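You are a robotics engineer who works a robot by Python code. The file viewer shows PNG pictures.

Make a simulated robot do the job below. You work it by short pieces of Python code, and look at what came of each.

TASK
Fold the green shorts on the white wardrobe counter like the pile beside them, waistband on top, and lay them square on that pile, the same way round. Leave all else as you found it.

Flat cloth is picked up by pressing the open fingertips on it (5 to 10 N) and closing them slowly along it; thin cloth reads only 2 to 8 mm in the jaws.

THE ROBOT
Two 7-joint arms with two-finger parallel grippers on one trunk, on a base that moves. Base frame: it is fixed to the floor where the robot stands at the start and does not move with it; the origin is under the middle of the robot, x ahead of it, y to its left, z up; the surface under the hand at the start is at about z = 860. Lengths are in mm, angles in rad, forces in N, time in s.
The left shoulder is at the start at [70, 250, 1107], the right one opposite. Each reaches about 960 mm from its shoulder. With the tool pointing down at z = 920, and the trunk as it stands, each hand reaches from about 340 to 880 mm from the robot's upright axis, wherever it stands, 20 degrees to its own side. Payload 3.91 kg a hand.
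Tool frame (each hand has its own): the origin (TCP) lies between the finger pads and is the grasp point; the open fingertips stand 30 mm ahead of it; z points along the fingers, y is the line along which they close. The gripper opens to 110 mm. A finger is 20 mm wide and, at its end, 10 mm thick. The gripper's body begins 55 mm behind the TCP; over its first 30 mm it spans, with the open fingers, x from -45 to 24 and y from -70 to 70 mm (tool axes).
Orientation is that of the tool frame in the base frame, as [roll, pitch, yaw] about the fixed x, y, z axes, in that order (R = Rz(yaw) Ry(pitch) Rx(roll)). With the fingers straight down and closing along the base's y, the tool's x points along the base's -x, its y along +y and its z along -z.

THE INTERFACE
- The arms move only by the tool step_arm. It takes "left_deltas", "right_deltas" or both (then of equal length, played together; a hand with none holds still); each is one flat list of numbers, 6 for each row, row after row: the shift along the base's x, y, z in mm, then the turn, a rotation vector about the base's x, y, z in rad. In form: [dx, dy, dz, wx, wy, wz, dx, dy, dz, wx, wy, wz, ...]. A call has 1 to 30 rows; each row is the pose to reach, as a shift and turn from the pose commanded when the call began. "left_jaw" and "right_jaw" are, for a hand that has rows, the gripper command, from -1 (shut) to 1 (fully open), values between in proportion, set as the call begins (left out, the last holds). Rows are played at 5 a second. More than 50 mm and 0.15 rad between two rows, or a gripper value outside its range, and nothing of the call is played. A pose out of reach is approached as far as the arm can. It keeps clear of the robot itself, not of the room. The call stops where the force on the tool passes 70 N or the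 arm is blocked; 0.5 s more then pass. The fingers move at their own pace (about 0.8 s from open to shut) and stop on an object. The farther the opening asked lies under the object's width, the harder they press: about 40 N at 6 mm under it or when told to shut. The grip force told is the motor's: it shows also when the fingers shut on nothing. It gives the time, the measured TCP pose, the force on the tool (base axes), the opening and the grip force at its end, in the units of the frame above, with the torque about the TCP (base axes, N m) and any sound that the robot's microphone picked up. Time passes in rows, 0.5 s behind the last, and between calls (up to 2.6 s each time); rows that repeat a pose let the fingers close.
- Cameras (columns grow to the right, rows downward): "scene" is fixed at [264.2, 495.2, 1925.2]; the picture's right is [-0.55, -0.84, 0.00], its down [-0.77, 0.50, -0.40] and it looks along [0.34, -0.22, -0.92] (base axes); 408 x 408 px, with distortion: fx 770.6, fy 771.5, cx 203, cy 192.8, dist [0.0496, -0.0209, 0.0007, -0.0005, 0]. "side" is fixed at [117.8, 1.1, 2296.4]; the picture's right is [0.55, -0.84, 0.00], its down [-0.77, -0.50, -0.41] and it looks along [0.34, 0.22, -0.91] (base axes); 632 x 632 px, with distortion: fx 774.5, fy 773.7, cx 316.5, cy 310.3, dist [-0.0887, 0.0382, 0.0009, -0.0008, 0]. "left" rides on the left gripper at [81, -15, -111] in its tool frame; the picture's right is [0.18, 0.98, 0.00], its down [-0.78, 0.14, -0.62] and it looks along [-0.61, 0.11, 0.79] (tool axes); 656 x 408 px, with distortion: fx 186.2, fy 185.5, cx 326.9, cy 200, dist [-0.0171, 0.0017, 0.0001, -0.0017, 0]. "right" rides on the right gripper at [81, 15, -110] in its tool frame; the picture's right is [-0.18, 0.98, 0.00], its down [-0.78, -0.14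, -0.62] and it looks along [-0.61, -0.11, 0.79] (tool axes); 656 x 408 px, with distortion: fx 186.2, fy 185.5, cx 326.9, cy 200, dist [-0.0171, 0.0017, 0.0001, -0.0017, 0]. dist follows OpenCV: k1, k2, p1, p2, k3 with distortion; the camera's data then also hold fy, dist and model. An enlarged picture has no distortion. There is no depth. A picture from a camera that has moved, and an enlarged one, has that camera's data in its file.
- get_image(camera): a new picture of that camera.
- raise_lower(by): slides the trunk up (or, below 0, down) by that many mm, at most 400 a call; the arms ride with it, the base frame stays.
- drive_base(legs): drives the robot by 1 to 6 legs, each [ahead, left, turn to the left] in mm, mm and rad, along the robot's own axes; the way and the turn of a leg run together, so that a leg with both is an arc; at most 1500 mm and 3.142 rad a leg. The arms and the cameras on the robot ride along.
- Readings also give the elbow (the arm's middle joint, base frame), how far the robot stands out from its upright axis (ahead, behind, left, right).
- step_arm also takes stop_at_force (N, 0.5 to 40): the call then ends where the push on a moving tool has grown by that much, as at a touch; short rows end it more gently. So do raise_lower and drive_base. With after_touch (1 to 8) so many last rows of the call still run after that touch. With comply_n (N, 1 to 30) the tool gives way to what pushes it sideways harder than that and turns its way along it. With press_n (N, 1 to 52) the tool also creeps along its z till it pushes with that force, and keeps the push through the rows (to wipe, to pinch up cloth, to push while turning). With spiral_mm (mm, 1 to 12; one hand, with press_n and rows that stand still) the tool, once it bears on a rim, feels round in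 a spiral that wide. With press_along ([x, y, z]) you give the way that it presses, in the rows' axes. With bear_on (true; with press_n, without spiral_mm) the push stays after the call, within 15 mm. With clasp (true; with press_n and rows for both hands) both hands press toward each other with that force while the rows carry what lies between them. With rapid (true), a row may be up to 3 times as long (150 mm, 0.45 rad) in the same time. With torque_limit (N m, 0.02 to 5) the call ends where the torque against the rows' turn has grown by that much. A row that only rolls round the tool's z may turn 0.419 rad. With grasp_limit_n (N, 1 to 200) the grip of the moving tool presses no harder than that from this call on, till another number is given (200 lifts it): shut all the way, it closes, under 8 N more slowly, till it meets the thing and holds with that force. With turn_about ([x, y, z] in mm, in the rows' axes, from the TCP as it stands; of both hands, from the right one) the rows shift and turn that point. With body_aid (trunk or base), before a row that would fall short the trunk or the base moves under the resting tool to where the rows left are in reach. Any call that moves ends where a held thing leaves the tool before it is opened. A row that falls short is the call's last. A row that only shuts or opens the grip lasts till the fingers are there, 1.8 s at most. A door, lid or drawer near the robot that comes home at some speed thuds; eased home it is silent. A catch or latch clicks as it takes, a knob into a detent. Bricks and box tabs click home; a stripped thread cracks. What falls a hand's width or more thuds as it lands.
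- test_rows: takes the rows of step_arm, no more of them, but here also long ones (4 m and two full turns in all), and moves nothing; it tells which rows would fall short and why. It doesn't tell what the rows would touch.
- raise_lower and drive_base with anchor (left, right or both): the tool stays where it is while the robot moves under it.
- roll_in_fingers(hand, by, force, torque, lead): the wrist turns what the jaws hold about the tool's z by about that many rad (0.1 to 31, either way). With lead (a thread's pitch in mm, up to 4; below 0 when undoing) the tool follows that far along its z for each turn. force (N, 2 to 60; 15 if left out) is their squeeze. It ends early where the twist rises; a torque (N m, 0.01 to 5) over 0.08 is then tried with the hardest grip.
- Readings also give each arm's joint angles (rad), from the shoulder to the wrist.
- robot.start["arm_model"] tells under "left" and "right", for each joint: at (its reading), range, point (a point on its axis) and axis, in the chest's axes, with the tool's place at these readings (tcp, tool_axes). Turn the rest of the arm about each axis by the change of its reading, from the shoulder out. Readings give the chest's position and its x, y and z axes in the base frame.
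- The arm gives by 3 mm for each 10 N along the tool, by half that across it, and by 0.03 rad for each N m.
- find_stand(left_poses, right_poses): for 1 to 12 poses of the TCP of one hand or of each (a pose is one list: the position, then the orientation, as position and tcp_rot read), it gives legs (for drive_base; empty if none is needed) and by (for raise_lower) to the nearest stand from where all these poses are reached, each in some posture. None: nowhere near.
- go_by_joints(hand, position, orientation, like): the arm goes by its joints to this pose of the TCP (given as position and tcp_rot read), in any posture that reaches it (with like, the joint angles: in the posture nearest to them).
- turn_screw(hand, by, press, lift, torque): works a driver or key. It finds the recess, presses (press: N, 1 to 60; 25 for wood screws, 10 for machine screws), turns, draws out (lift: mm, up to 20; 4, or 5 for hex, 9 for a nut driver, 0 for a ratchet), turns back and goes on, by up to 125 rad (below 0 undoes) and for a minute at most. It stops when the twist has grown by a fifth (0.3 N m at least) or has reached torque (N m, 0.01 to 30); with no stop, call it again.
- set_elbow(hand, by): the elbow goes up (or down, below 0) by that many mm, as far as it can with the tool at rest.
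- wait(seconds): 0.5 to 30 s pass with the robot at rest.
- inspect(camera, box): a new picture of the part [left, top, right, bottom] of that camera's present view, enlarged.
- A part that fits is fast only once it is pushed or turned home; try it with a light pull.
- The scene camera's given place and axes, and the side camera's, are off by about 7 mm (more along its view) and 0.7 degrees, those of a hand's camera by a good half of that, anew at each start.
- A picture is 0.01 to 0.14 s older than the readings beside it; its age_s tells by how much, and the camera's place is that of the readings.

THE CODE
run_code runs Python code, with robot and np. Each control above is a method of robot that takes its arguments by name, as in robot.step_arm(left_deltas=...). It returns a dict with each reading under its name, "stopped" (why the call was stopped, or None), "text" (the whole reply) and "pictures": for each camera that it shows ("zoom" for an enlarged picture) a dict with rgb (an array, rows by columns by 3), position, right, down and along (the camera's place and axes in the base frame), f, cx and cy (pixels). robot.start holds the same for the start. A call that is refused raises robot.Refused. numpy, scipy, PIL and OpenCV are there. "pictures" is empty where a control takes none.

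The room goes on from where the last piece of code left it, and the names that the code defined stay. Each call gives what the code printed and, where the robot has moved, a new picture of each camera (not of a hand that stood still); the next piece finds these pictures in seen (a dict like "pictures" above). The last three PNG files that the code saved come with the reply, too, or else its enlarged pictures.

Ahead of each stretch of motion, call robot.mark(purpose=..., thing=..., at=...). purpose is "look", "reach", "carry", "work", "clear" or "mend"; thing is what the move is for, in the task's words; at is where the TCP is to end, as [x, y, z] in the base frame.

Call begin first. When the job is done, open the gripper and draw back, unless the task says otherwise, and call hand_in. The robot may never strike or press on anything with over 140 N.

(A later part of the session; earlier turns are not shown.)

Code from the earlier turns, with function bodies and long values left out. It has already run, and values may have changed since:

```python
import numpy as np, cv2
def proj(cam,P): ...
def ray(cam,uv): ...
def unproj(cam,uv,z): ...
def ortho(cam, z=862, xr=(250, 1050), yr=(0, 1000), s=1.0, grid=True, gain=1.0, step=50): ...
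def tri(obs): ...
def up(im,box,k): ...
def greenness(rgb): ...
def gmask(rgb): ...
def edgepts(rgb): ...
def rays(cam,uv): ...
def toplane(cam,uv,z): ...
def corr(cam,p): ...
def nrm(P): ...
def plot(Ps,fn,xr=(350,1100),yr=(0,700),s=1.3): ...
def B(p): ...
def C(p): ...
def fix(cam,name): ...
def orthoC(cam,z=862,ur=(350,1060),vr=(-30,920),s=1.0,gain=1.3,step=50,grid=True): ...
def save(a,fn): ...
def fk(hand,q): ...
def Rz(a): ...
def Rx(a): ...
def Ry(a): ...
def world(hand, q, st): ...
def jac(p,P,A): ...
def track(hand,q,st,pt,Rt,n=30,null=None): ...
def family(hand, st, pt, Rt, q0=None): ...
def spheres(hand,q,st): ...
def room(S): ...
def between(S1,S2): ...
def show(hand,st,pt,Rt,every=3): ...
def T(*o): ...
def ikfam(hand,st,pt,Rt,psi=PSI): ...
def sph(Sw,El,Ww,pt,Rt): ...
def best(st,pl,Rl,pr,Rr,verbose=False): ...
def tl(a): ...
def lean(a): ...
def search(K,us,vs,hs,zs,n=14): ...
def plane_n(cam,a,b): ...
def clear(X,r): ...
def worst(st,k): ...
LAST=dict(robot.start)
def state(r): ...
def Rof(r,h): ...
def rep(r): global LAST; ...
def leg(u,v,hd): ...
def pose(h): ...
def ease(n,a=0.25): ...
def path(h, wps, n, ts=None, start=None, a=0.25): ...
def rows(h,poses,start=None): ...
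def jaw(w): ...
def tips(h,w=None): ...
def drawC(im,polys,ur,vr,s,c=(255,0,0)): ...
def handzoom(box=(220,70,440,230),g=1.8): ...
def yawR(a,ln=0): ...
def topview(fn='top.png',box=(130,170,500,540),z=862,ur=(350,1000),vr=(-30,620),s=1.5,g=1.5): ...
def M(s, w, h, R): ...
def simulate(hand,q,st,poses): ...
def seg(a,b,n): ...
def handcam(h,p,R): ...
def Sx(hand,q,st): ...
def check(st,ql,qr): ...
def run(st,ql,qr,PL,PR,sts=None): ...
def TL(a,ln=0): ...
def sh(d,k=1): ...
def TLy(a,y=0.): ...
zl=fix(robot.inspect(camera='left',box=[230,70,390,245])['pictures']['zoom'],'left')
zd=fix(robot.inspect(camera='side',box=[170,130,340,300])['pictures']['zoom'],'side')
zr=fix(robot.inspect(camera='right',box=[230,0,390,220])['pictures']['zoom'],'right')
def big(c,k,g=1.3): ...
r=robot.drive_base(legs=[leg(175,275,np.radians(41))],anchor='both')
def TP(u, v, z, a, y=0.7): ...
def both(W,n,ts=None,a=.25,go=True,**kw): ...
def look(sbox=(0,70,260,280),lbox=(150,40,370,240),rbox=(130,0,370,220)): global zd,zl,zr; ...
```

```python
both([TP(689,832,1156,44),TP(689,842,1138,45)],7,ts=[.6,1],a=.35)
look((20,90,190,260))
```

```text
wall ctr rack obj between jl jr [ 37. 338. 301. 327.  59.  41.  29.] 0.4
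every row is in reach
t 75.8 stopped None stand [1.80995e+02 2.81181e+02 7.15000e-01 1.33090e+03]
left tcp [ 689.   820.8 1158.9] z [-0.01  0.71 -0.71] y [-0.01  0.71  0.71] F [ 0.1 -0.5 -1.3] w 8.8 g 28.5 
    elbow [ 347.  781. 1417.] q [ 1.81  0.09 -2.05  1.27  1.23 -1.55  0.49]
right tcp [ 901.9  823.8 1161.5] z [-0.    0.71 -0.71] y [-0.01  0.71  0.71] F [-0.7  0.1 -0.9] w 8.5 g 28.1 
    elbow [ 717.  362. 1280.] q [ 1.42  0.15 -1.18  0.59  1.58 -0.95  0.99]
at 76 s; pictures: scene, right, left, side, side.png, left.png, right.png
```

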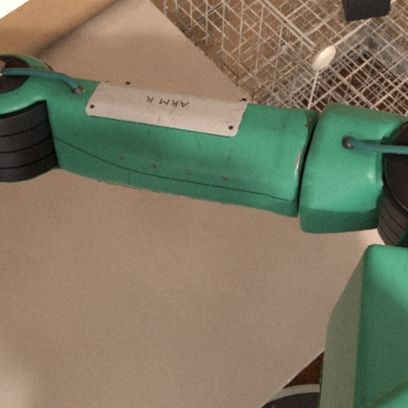

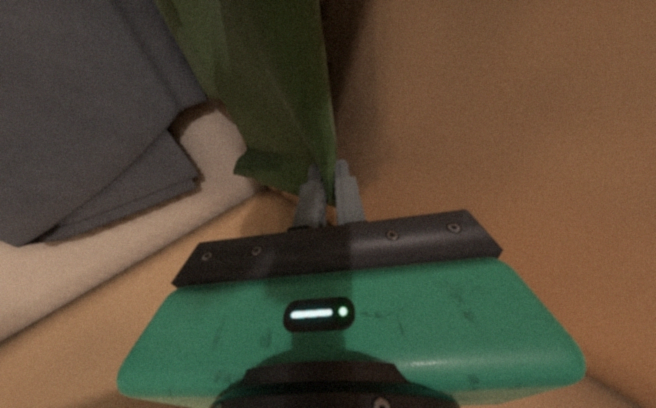

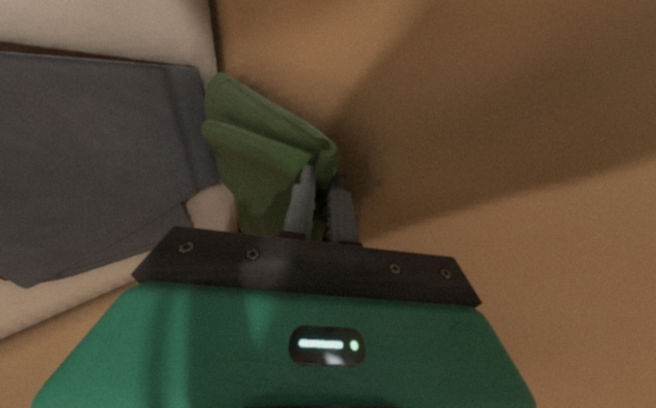

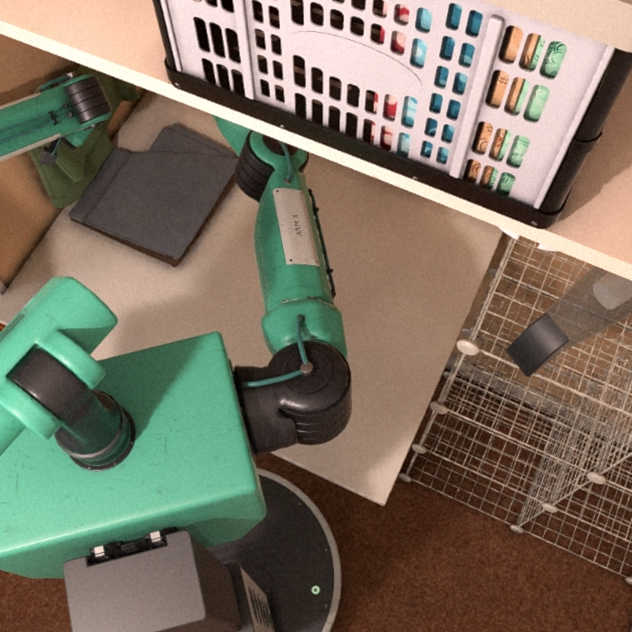

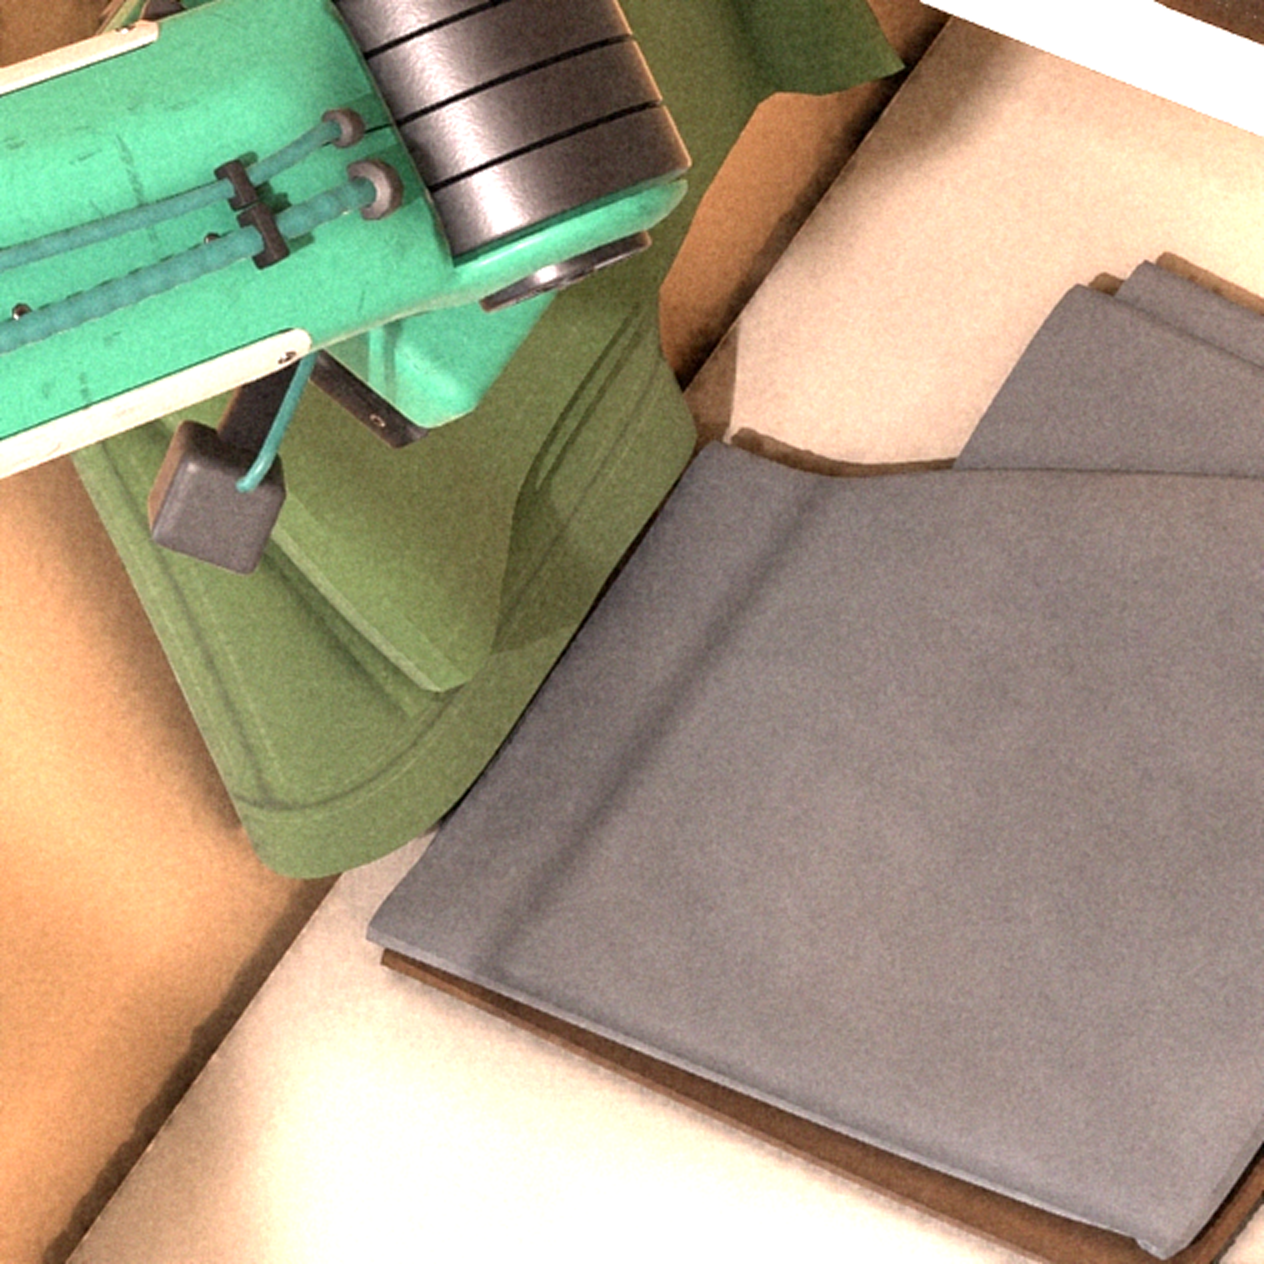

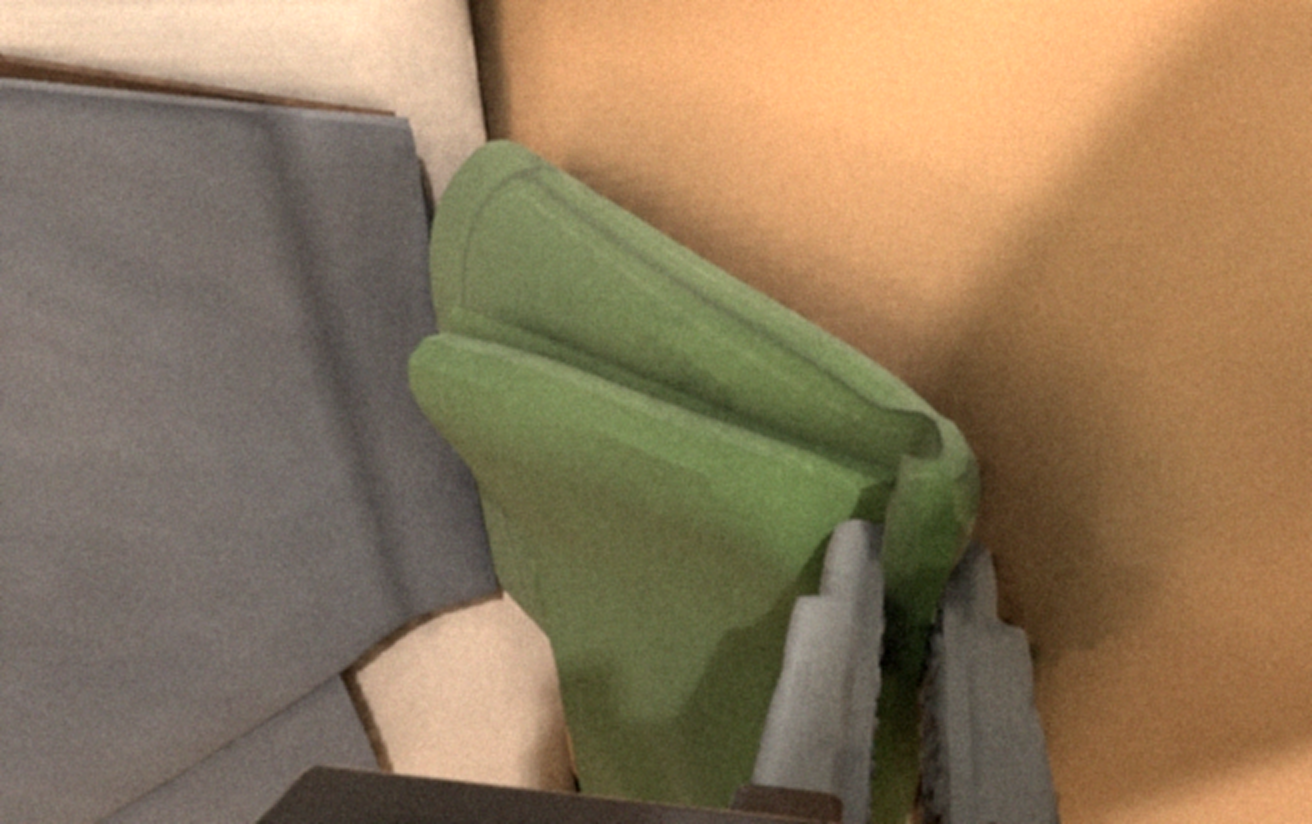

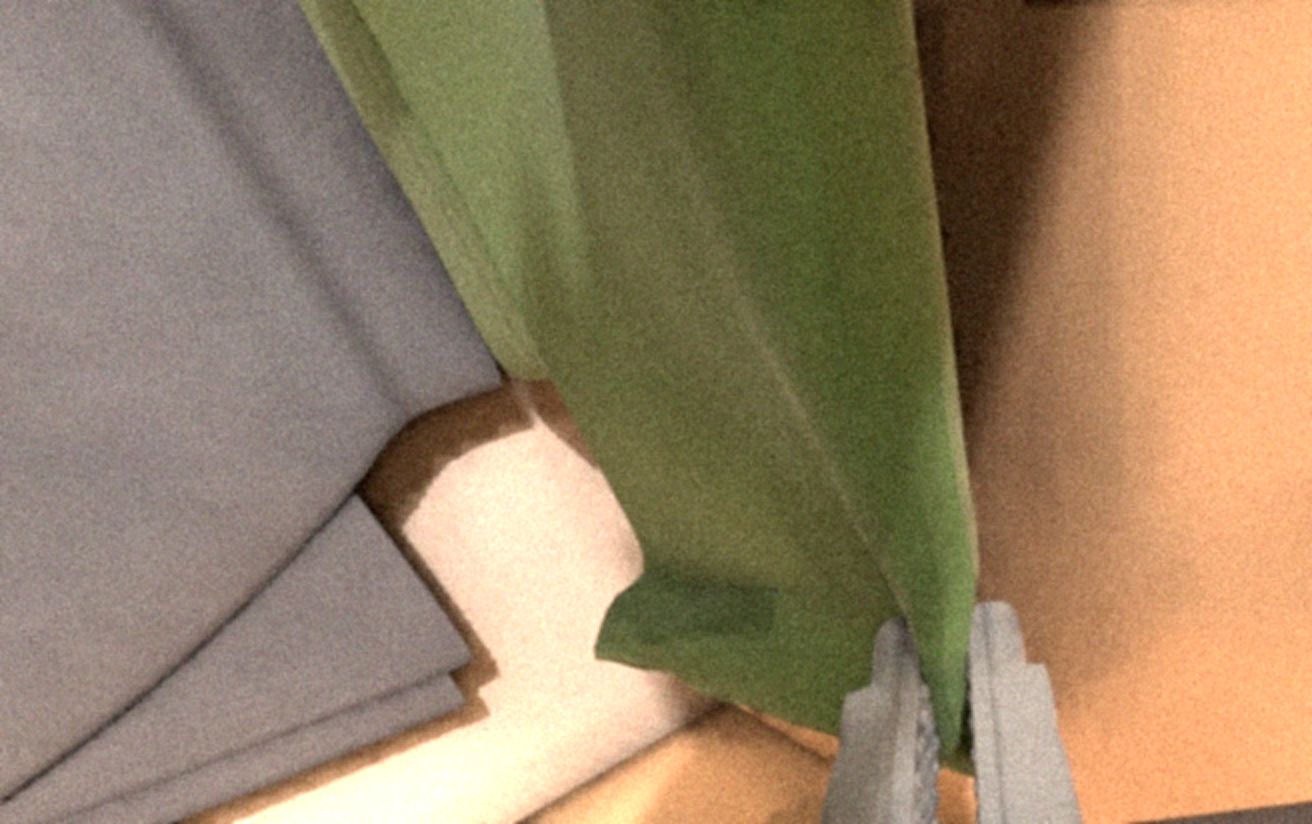

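```python
both([TP(689,841,1108,45),TP(689,812,1070,45)],9,ts=[.42,1],a=.3)
look((20,90,190,260))
```

```text
wall ctr rack obj between jl jr [ 37. 292. 287. 321.  59.  44.  27.] 0.3
every row is in reach
t 79.6 stopped None stand [1.80957e+02 2.80883e+02 7.15000e-01 1.33090e+03]
left tcp [ 689.4  790.6 1091.7] z [-0.01  0.71 -0.7 ] y [-0.01  0.7   0.71] F [-0.1 -0.5 -0.7] w 8.6 g 28.2 
    elbow [ 367.  771. 1375.] q [ 1.7   0.04 -2.07  1.26  1.16 -1.55  0.6 ]
right tcp [ 901.9  792.3 1092.6] z [-0.01  0.71 -0.71] y [-0.01  0.71  0.71] F [-0.4  0.2 -0.9] w 8.4 g 28.1 
    elbow [ 732.  323. 1238.] q [ 1.31  0.25 -1.21  0.74  1.58 -0.87  1.  ]
at 80 s; pictures: scene, right, left, side, side.png, left.png, right.png
```

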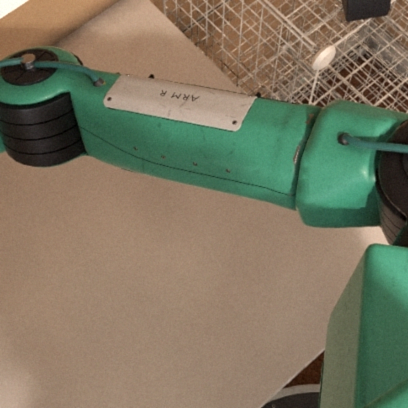

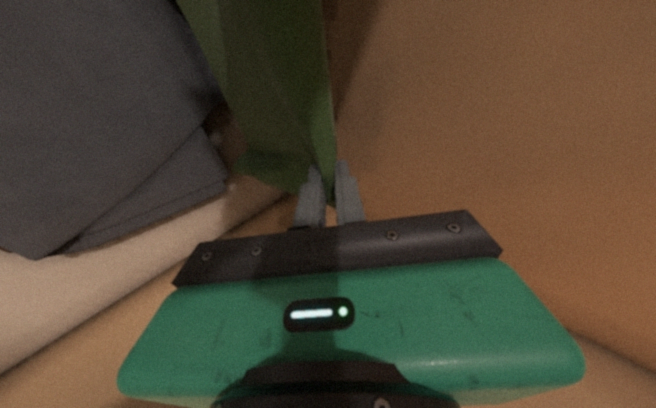

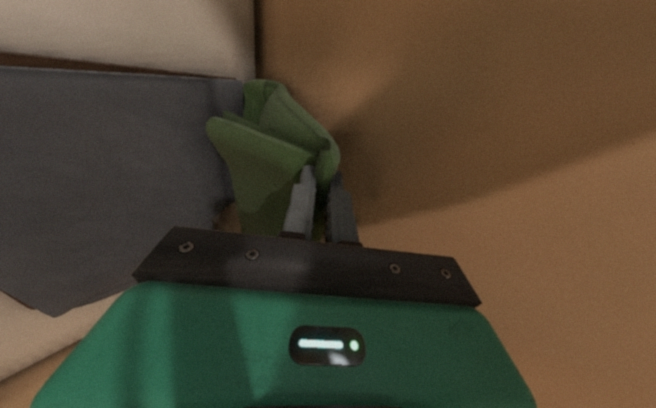

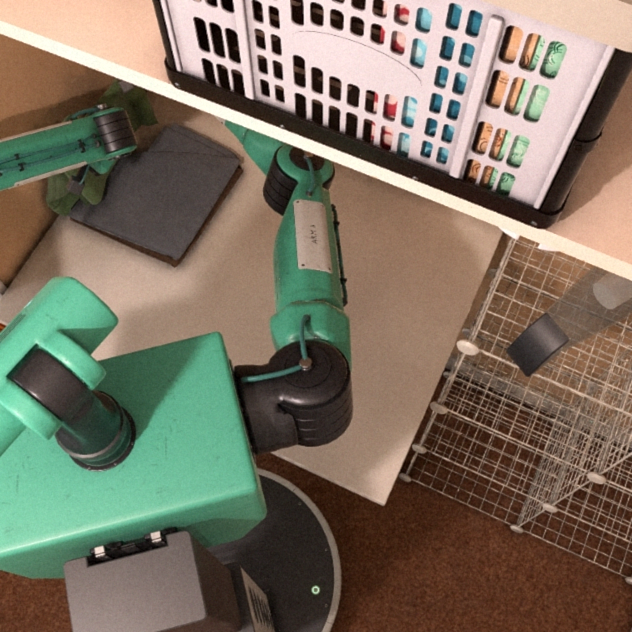

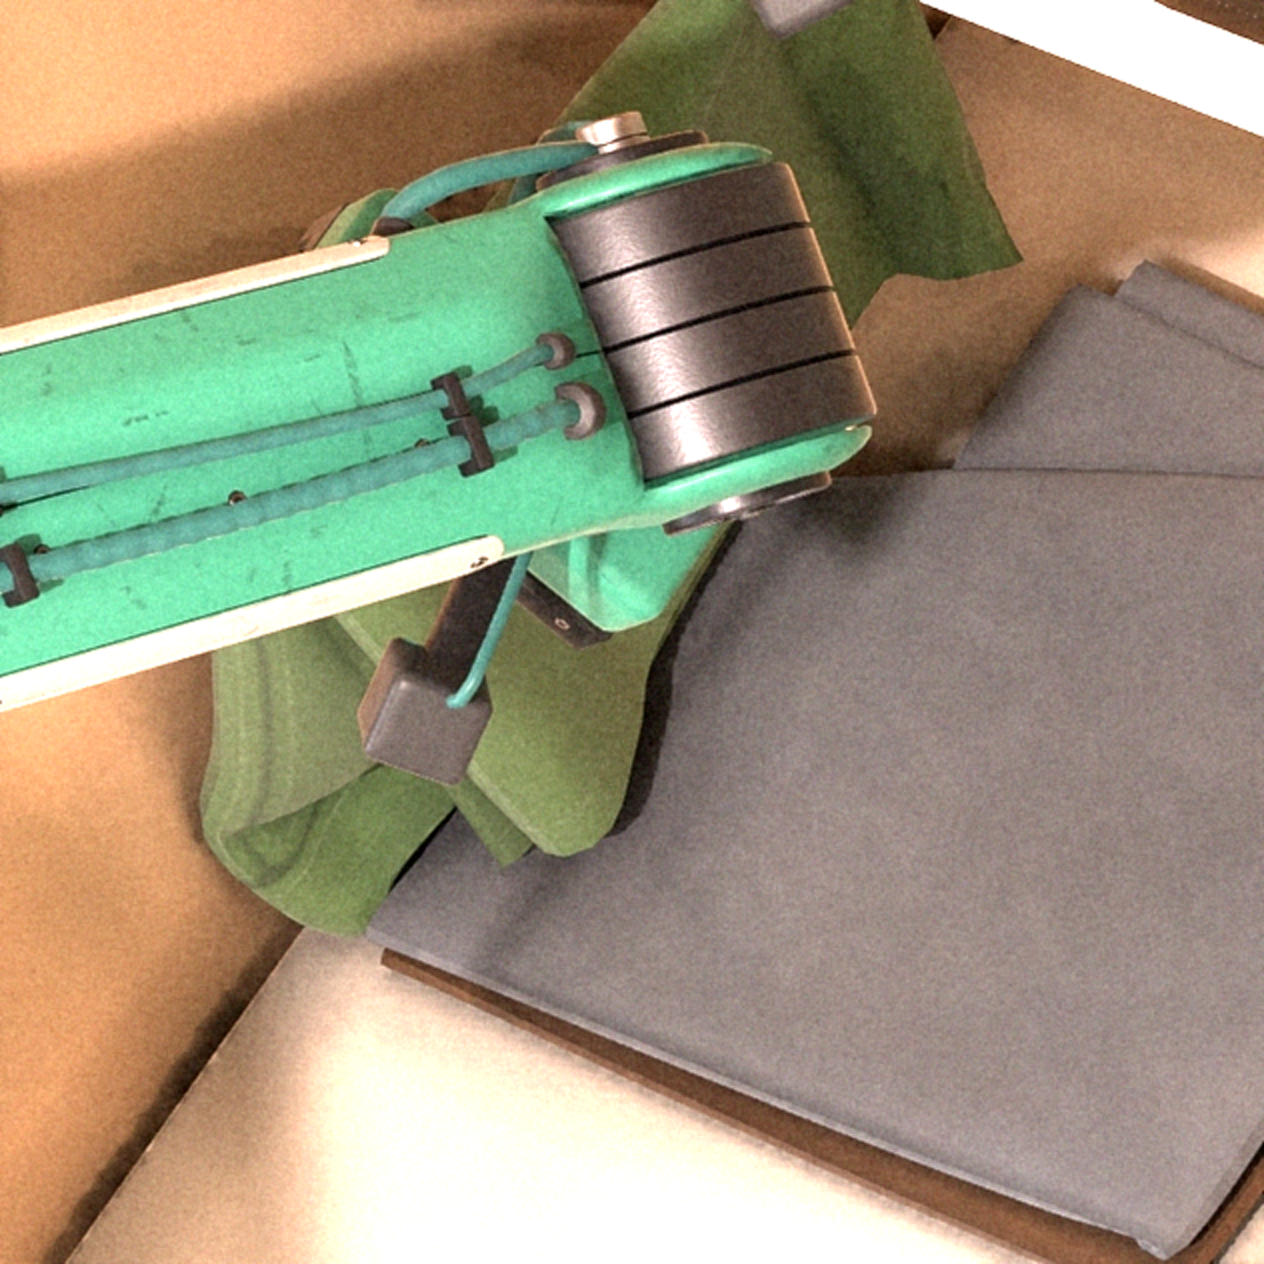

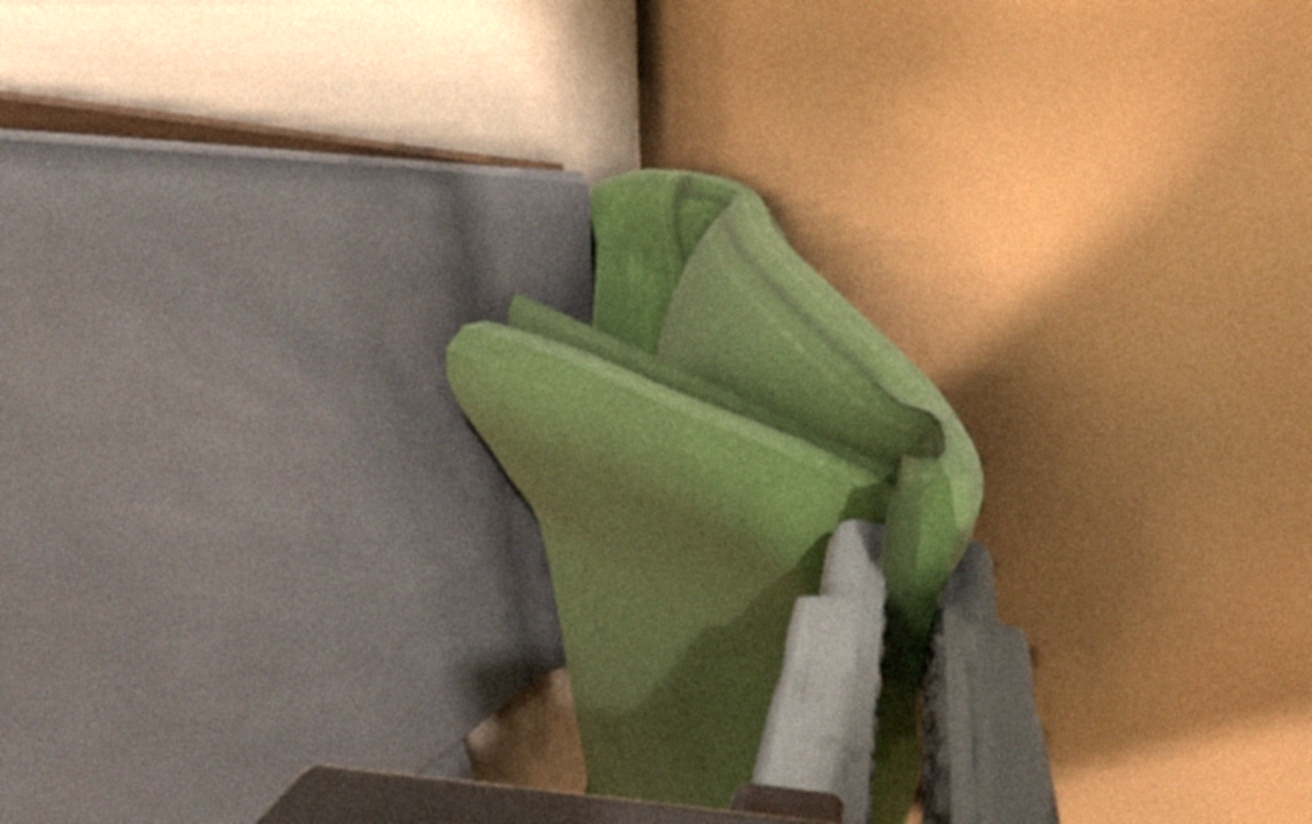

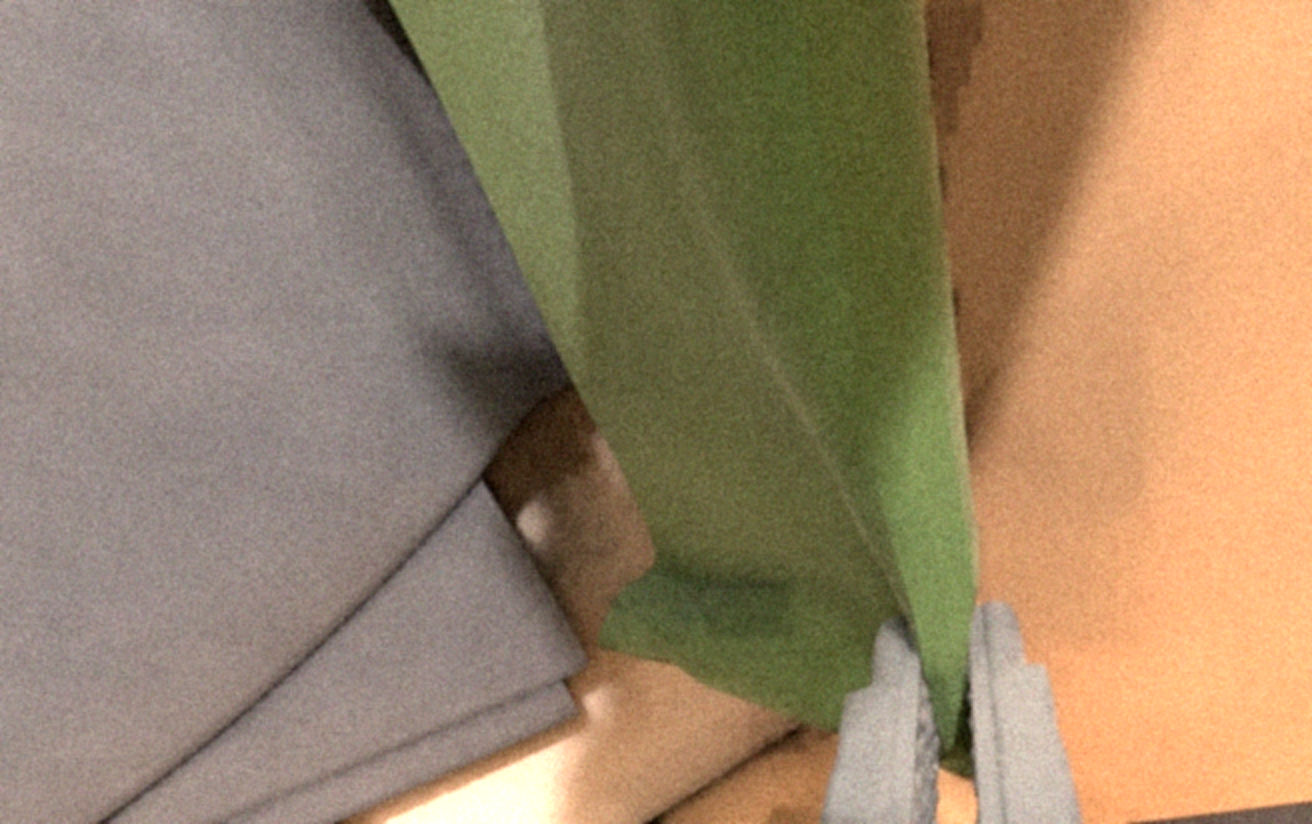

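```python
both([TP(689,802,1049,45),TP(689,768,1044,44),TP(689,716,1036,42)],11,ts=[.24,.55,1],a=.25)
look((30,100,230,280),(120,20,400,240),(110,0,390,230))
```

```text
wall ctr rack obj between jl jr [ 49. 271. 226. 261.  59.  33.  45.] 0.3
every row is in reach
t 83.5 stopped None stand [1.81278e+02 2.80238e+02 7.15000e-01 1.33110e+03]
left tcp [ 689.7  696.  1057.7] z [-0.    0.67 -0.75] y [-0.01  0.75  0.67] F [-0.1 -0.3 -0.8] w 8.6 g 29.1 
    elbow [ 394.  738. 1355.] q [ 1.65 -0.07 -2.05  1.31  1.21 -1.59  0.72]
right tcp [ 902.4  698.4 1060.2] z [-0.01  0.67 -0.74] y [-0.01  0.74  0.67] F [-0.7  0.4 -1. ] w 8.4 g 28.1 
    elbow [ 766.  222. 1217.] q [ 1.23  0.51 -1.25  1.09  1.53 -0.87  1.13]
at 84 s; pictures: scene, right, left, side, side.png, left.png, right.png
```

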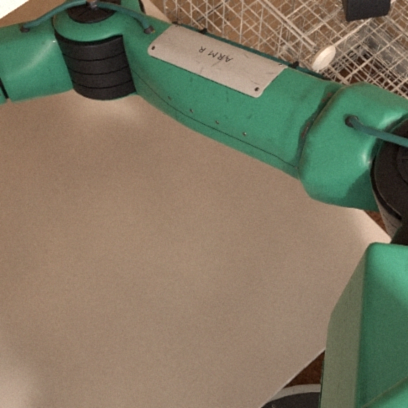

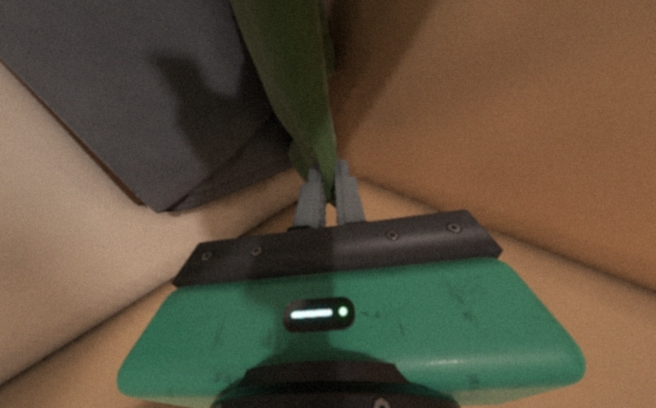

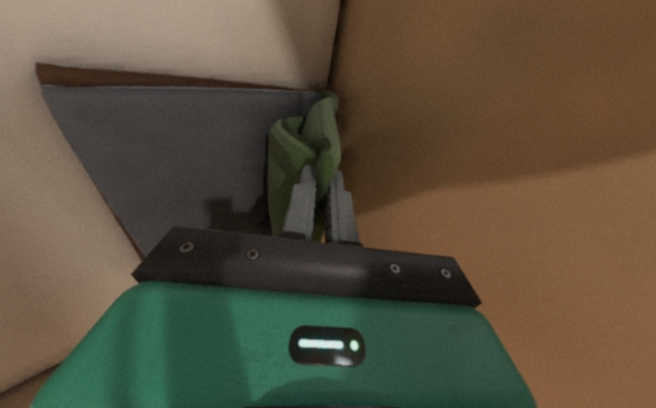

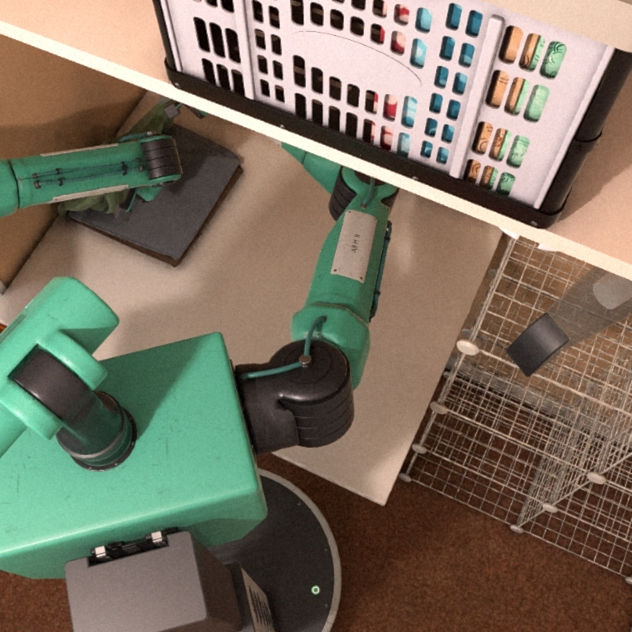

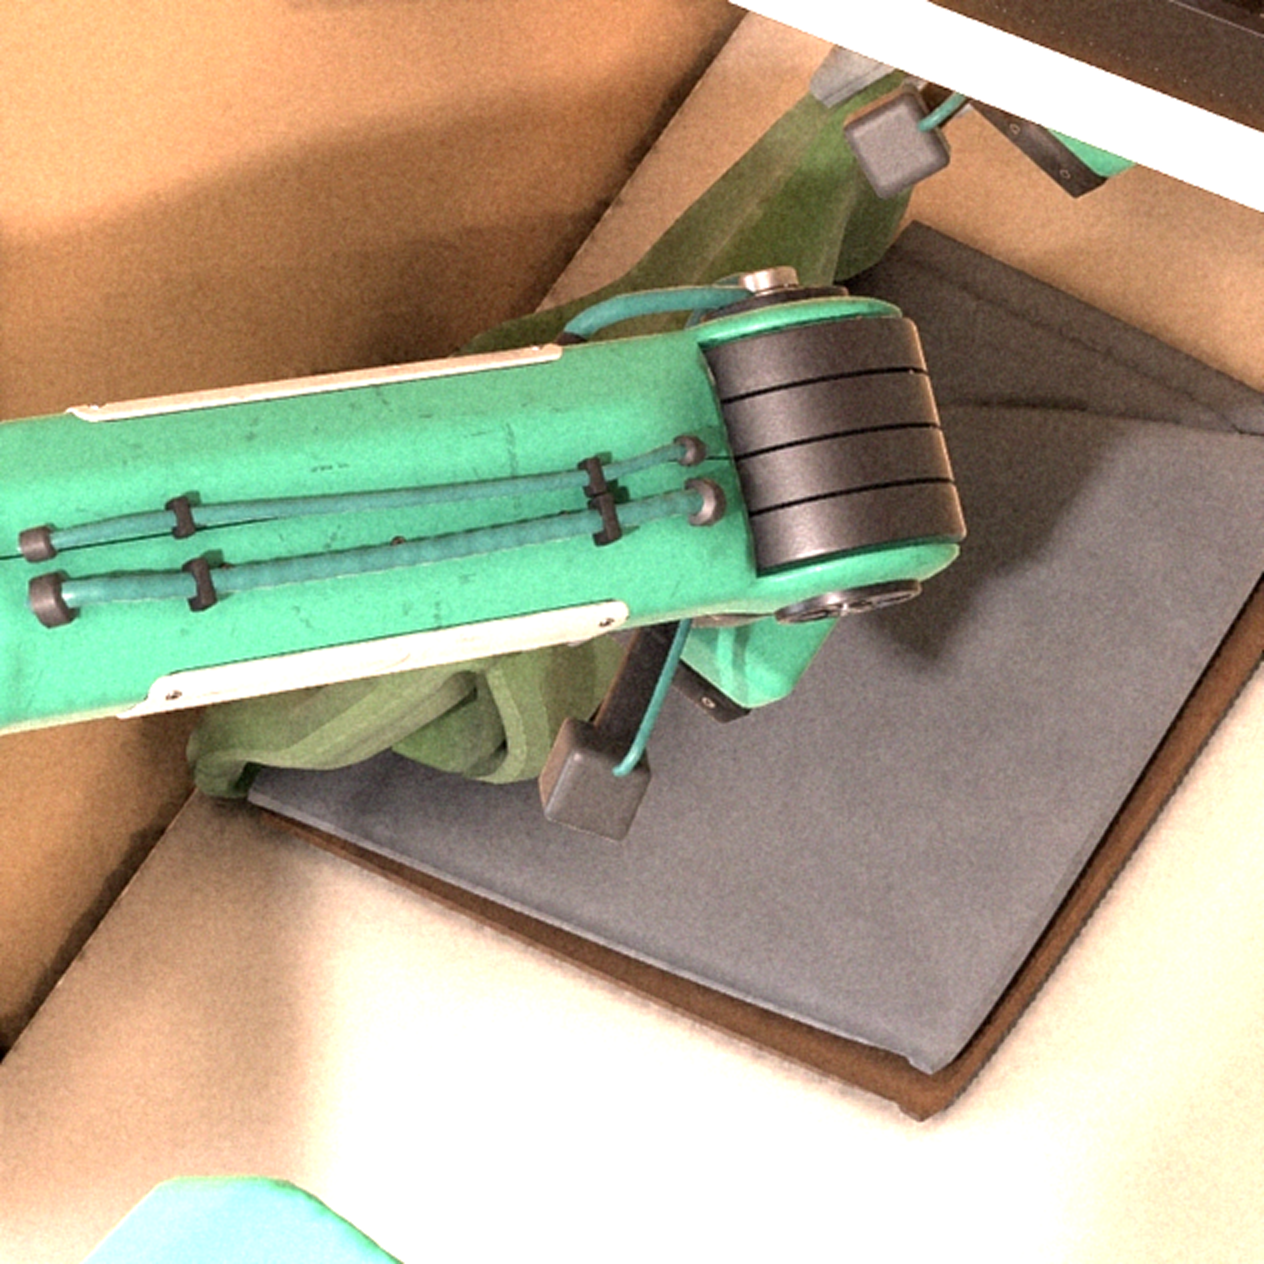

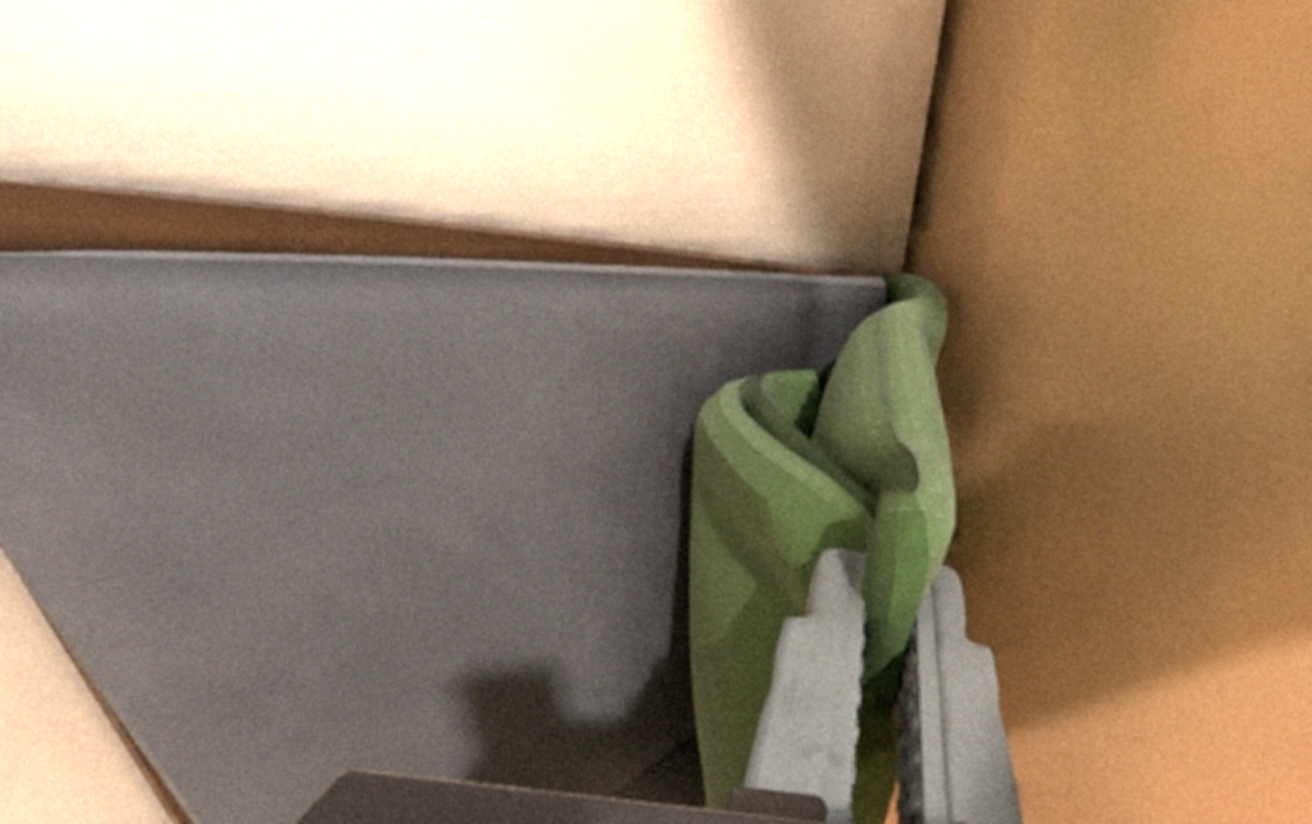

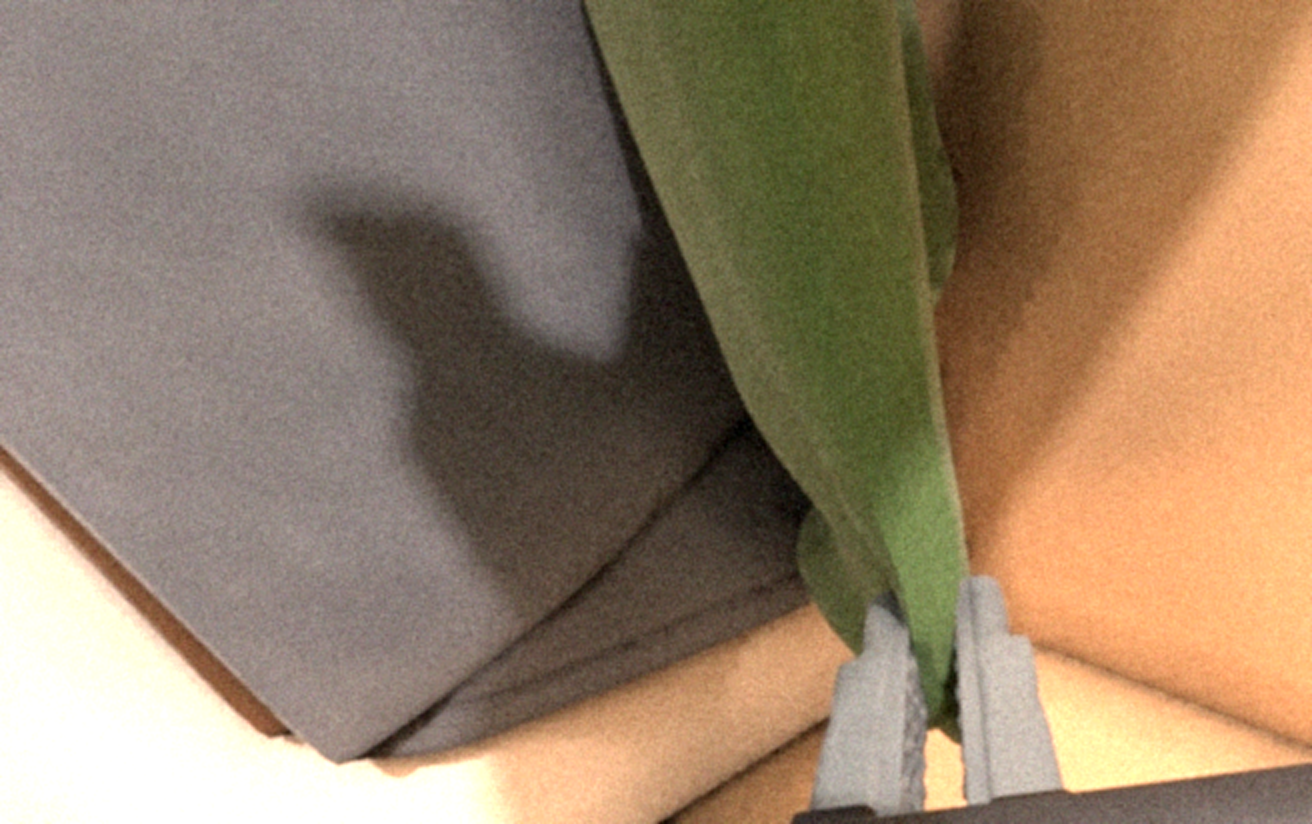

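```python
both([TP(689,672,1002,41),TP(689,636,960,40),TP(689,616,928,40)],12,ts=[.38,.73,1],a=.25)
look((40,100,260,290),(170,20,450,240),(170,0,450,230))
```

```text
wall ctr rack obj between jl jr [ 83. 178. 143. 187.  59.  15.  83.] 0.3
every row is in reach
t 87.4 stopped None stand [1.81362e+02 2.79319e+02 7.15000e-01 1.33100e+03]
left tcp [688.9 596.8 950.7] z [-0.01  0.65 -0.76] y [-0.01  0.76  0.65] F [-0.4 -0.  -0.2] w 8.6 g 28.6 
    elbow [ 424.  675. 1265.] q [ 1.42 -0.24 -2.06  1.17  1.1  -1.61  0.85]
right tcp [901.9 599.7 952.6] z [-0.01  0.65 -0.76] y [-0.01  0.76  0.65] F [-0.2  0.4 -0.4] w 8.4 g 28.1 
    elbow [ 760.  139. 1174.] q [ 1.04  0.68 -1.27  1.23  1.53 -0.75  1.05]
at 87 s; pictures: scene, right, left, side, side.png, left.png, right.png
```

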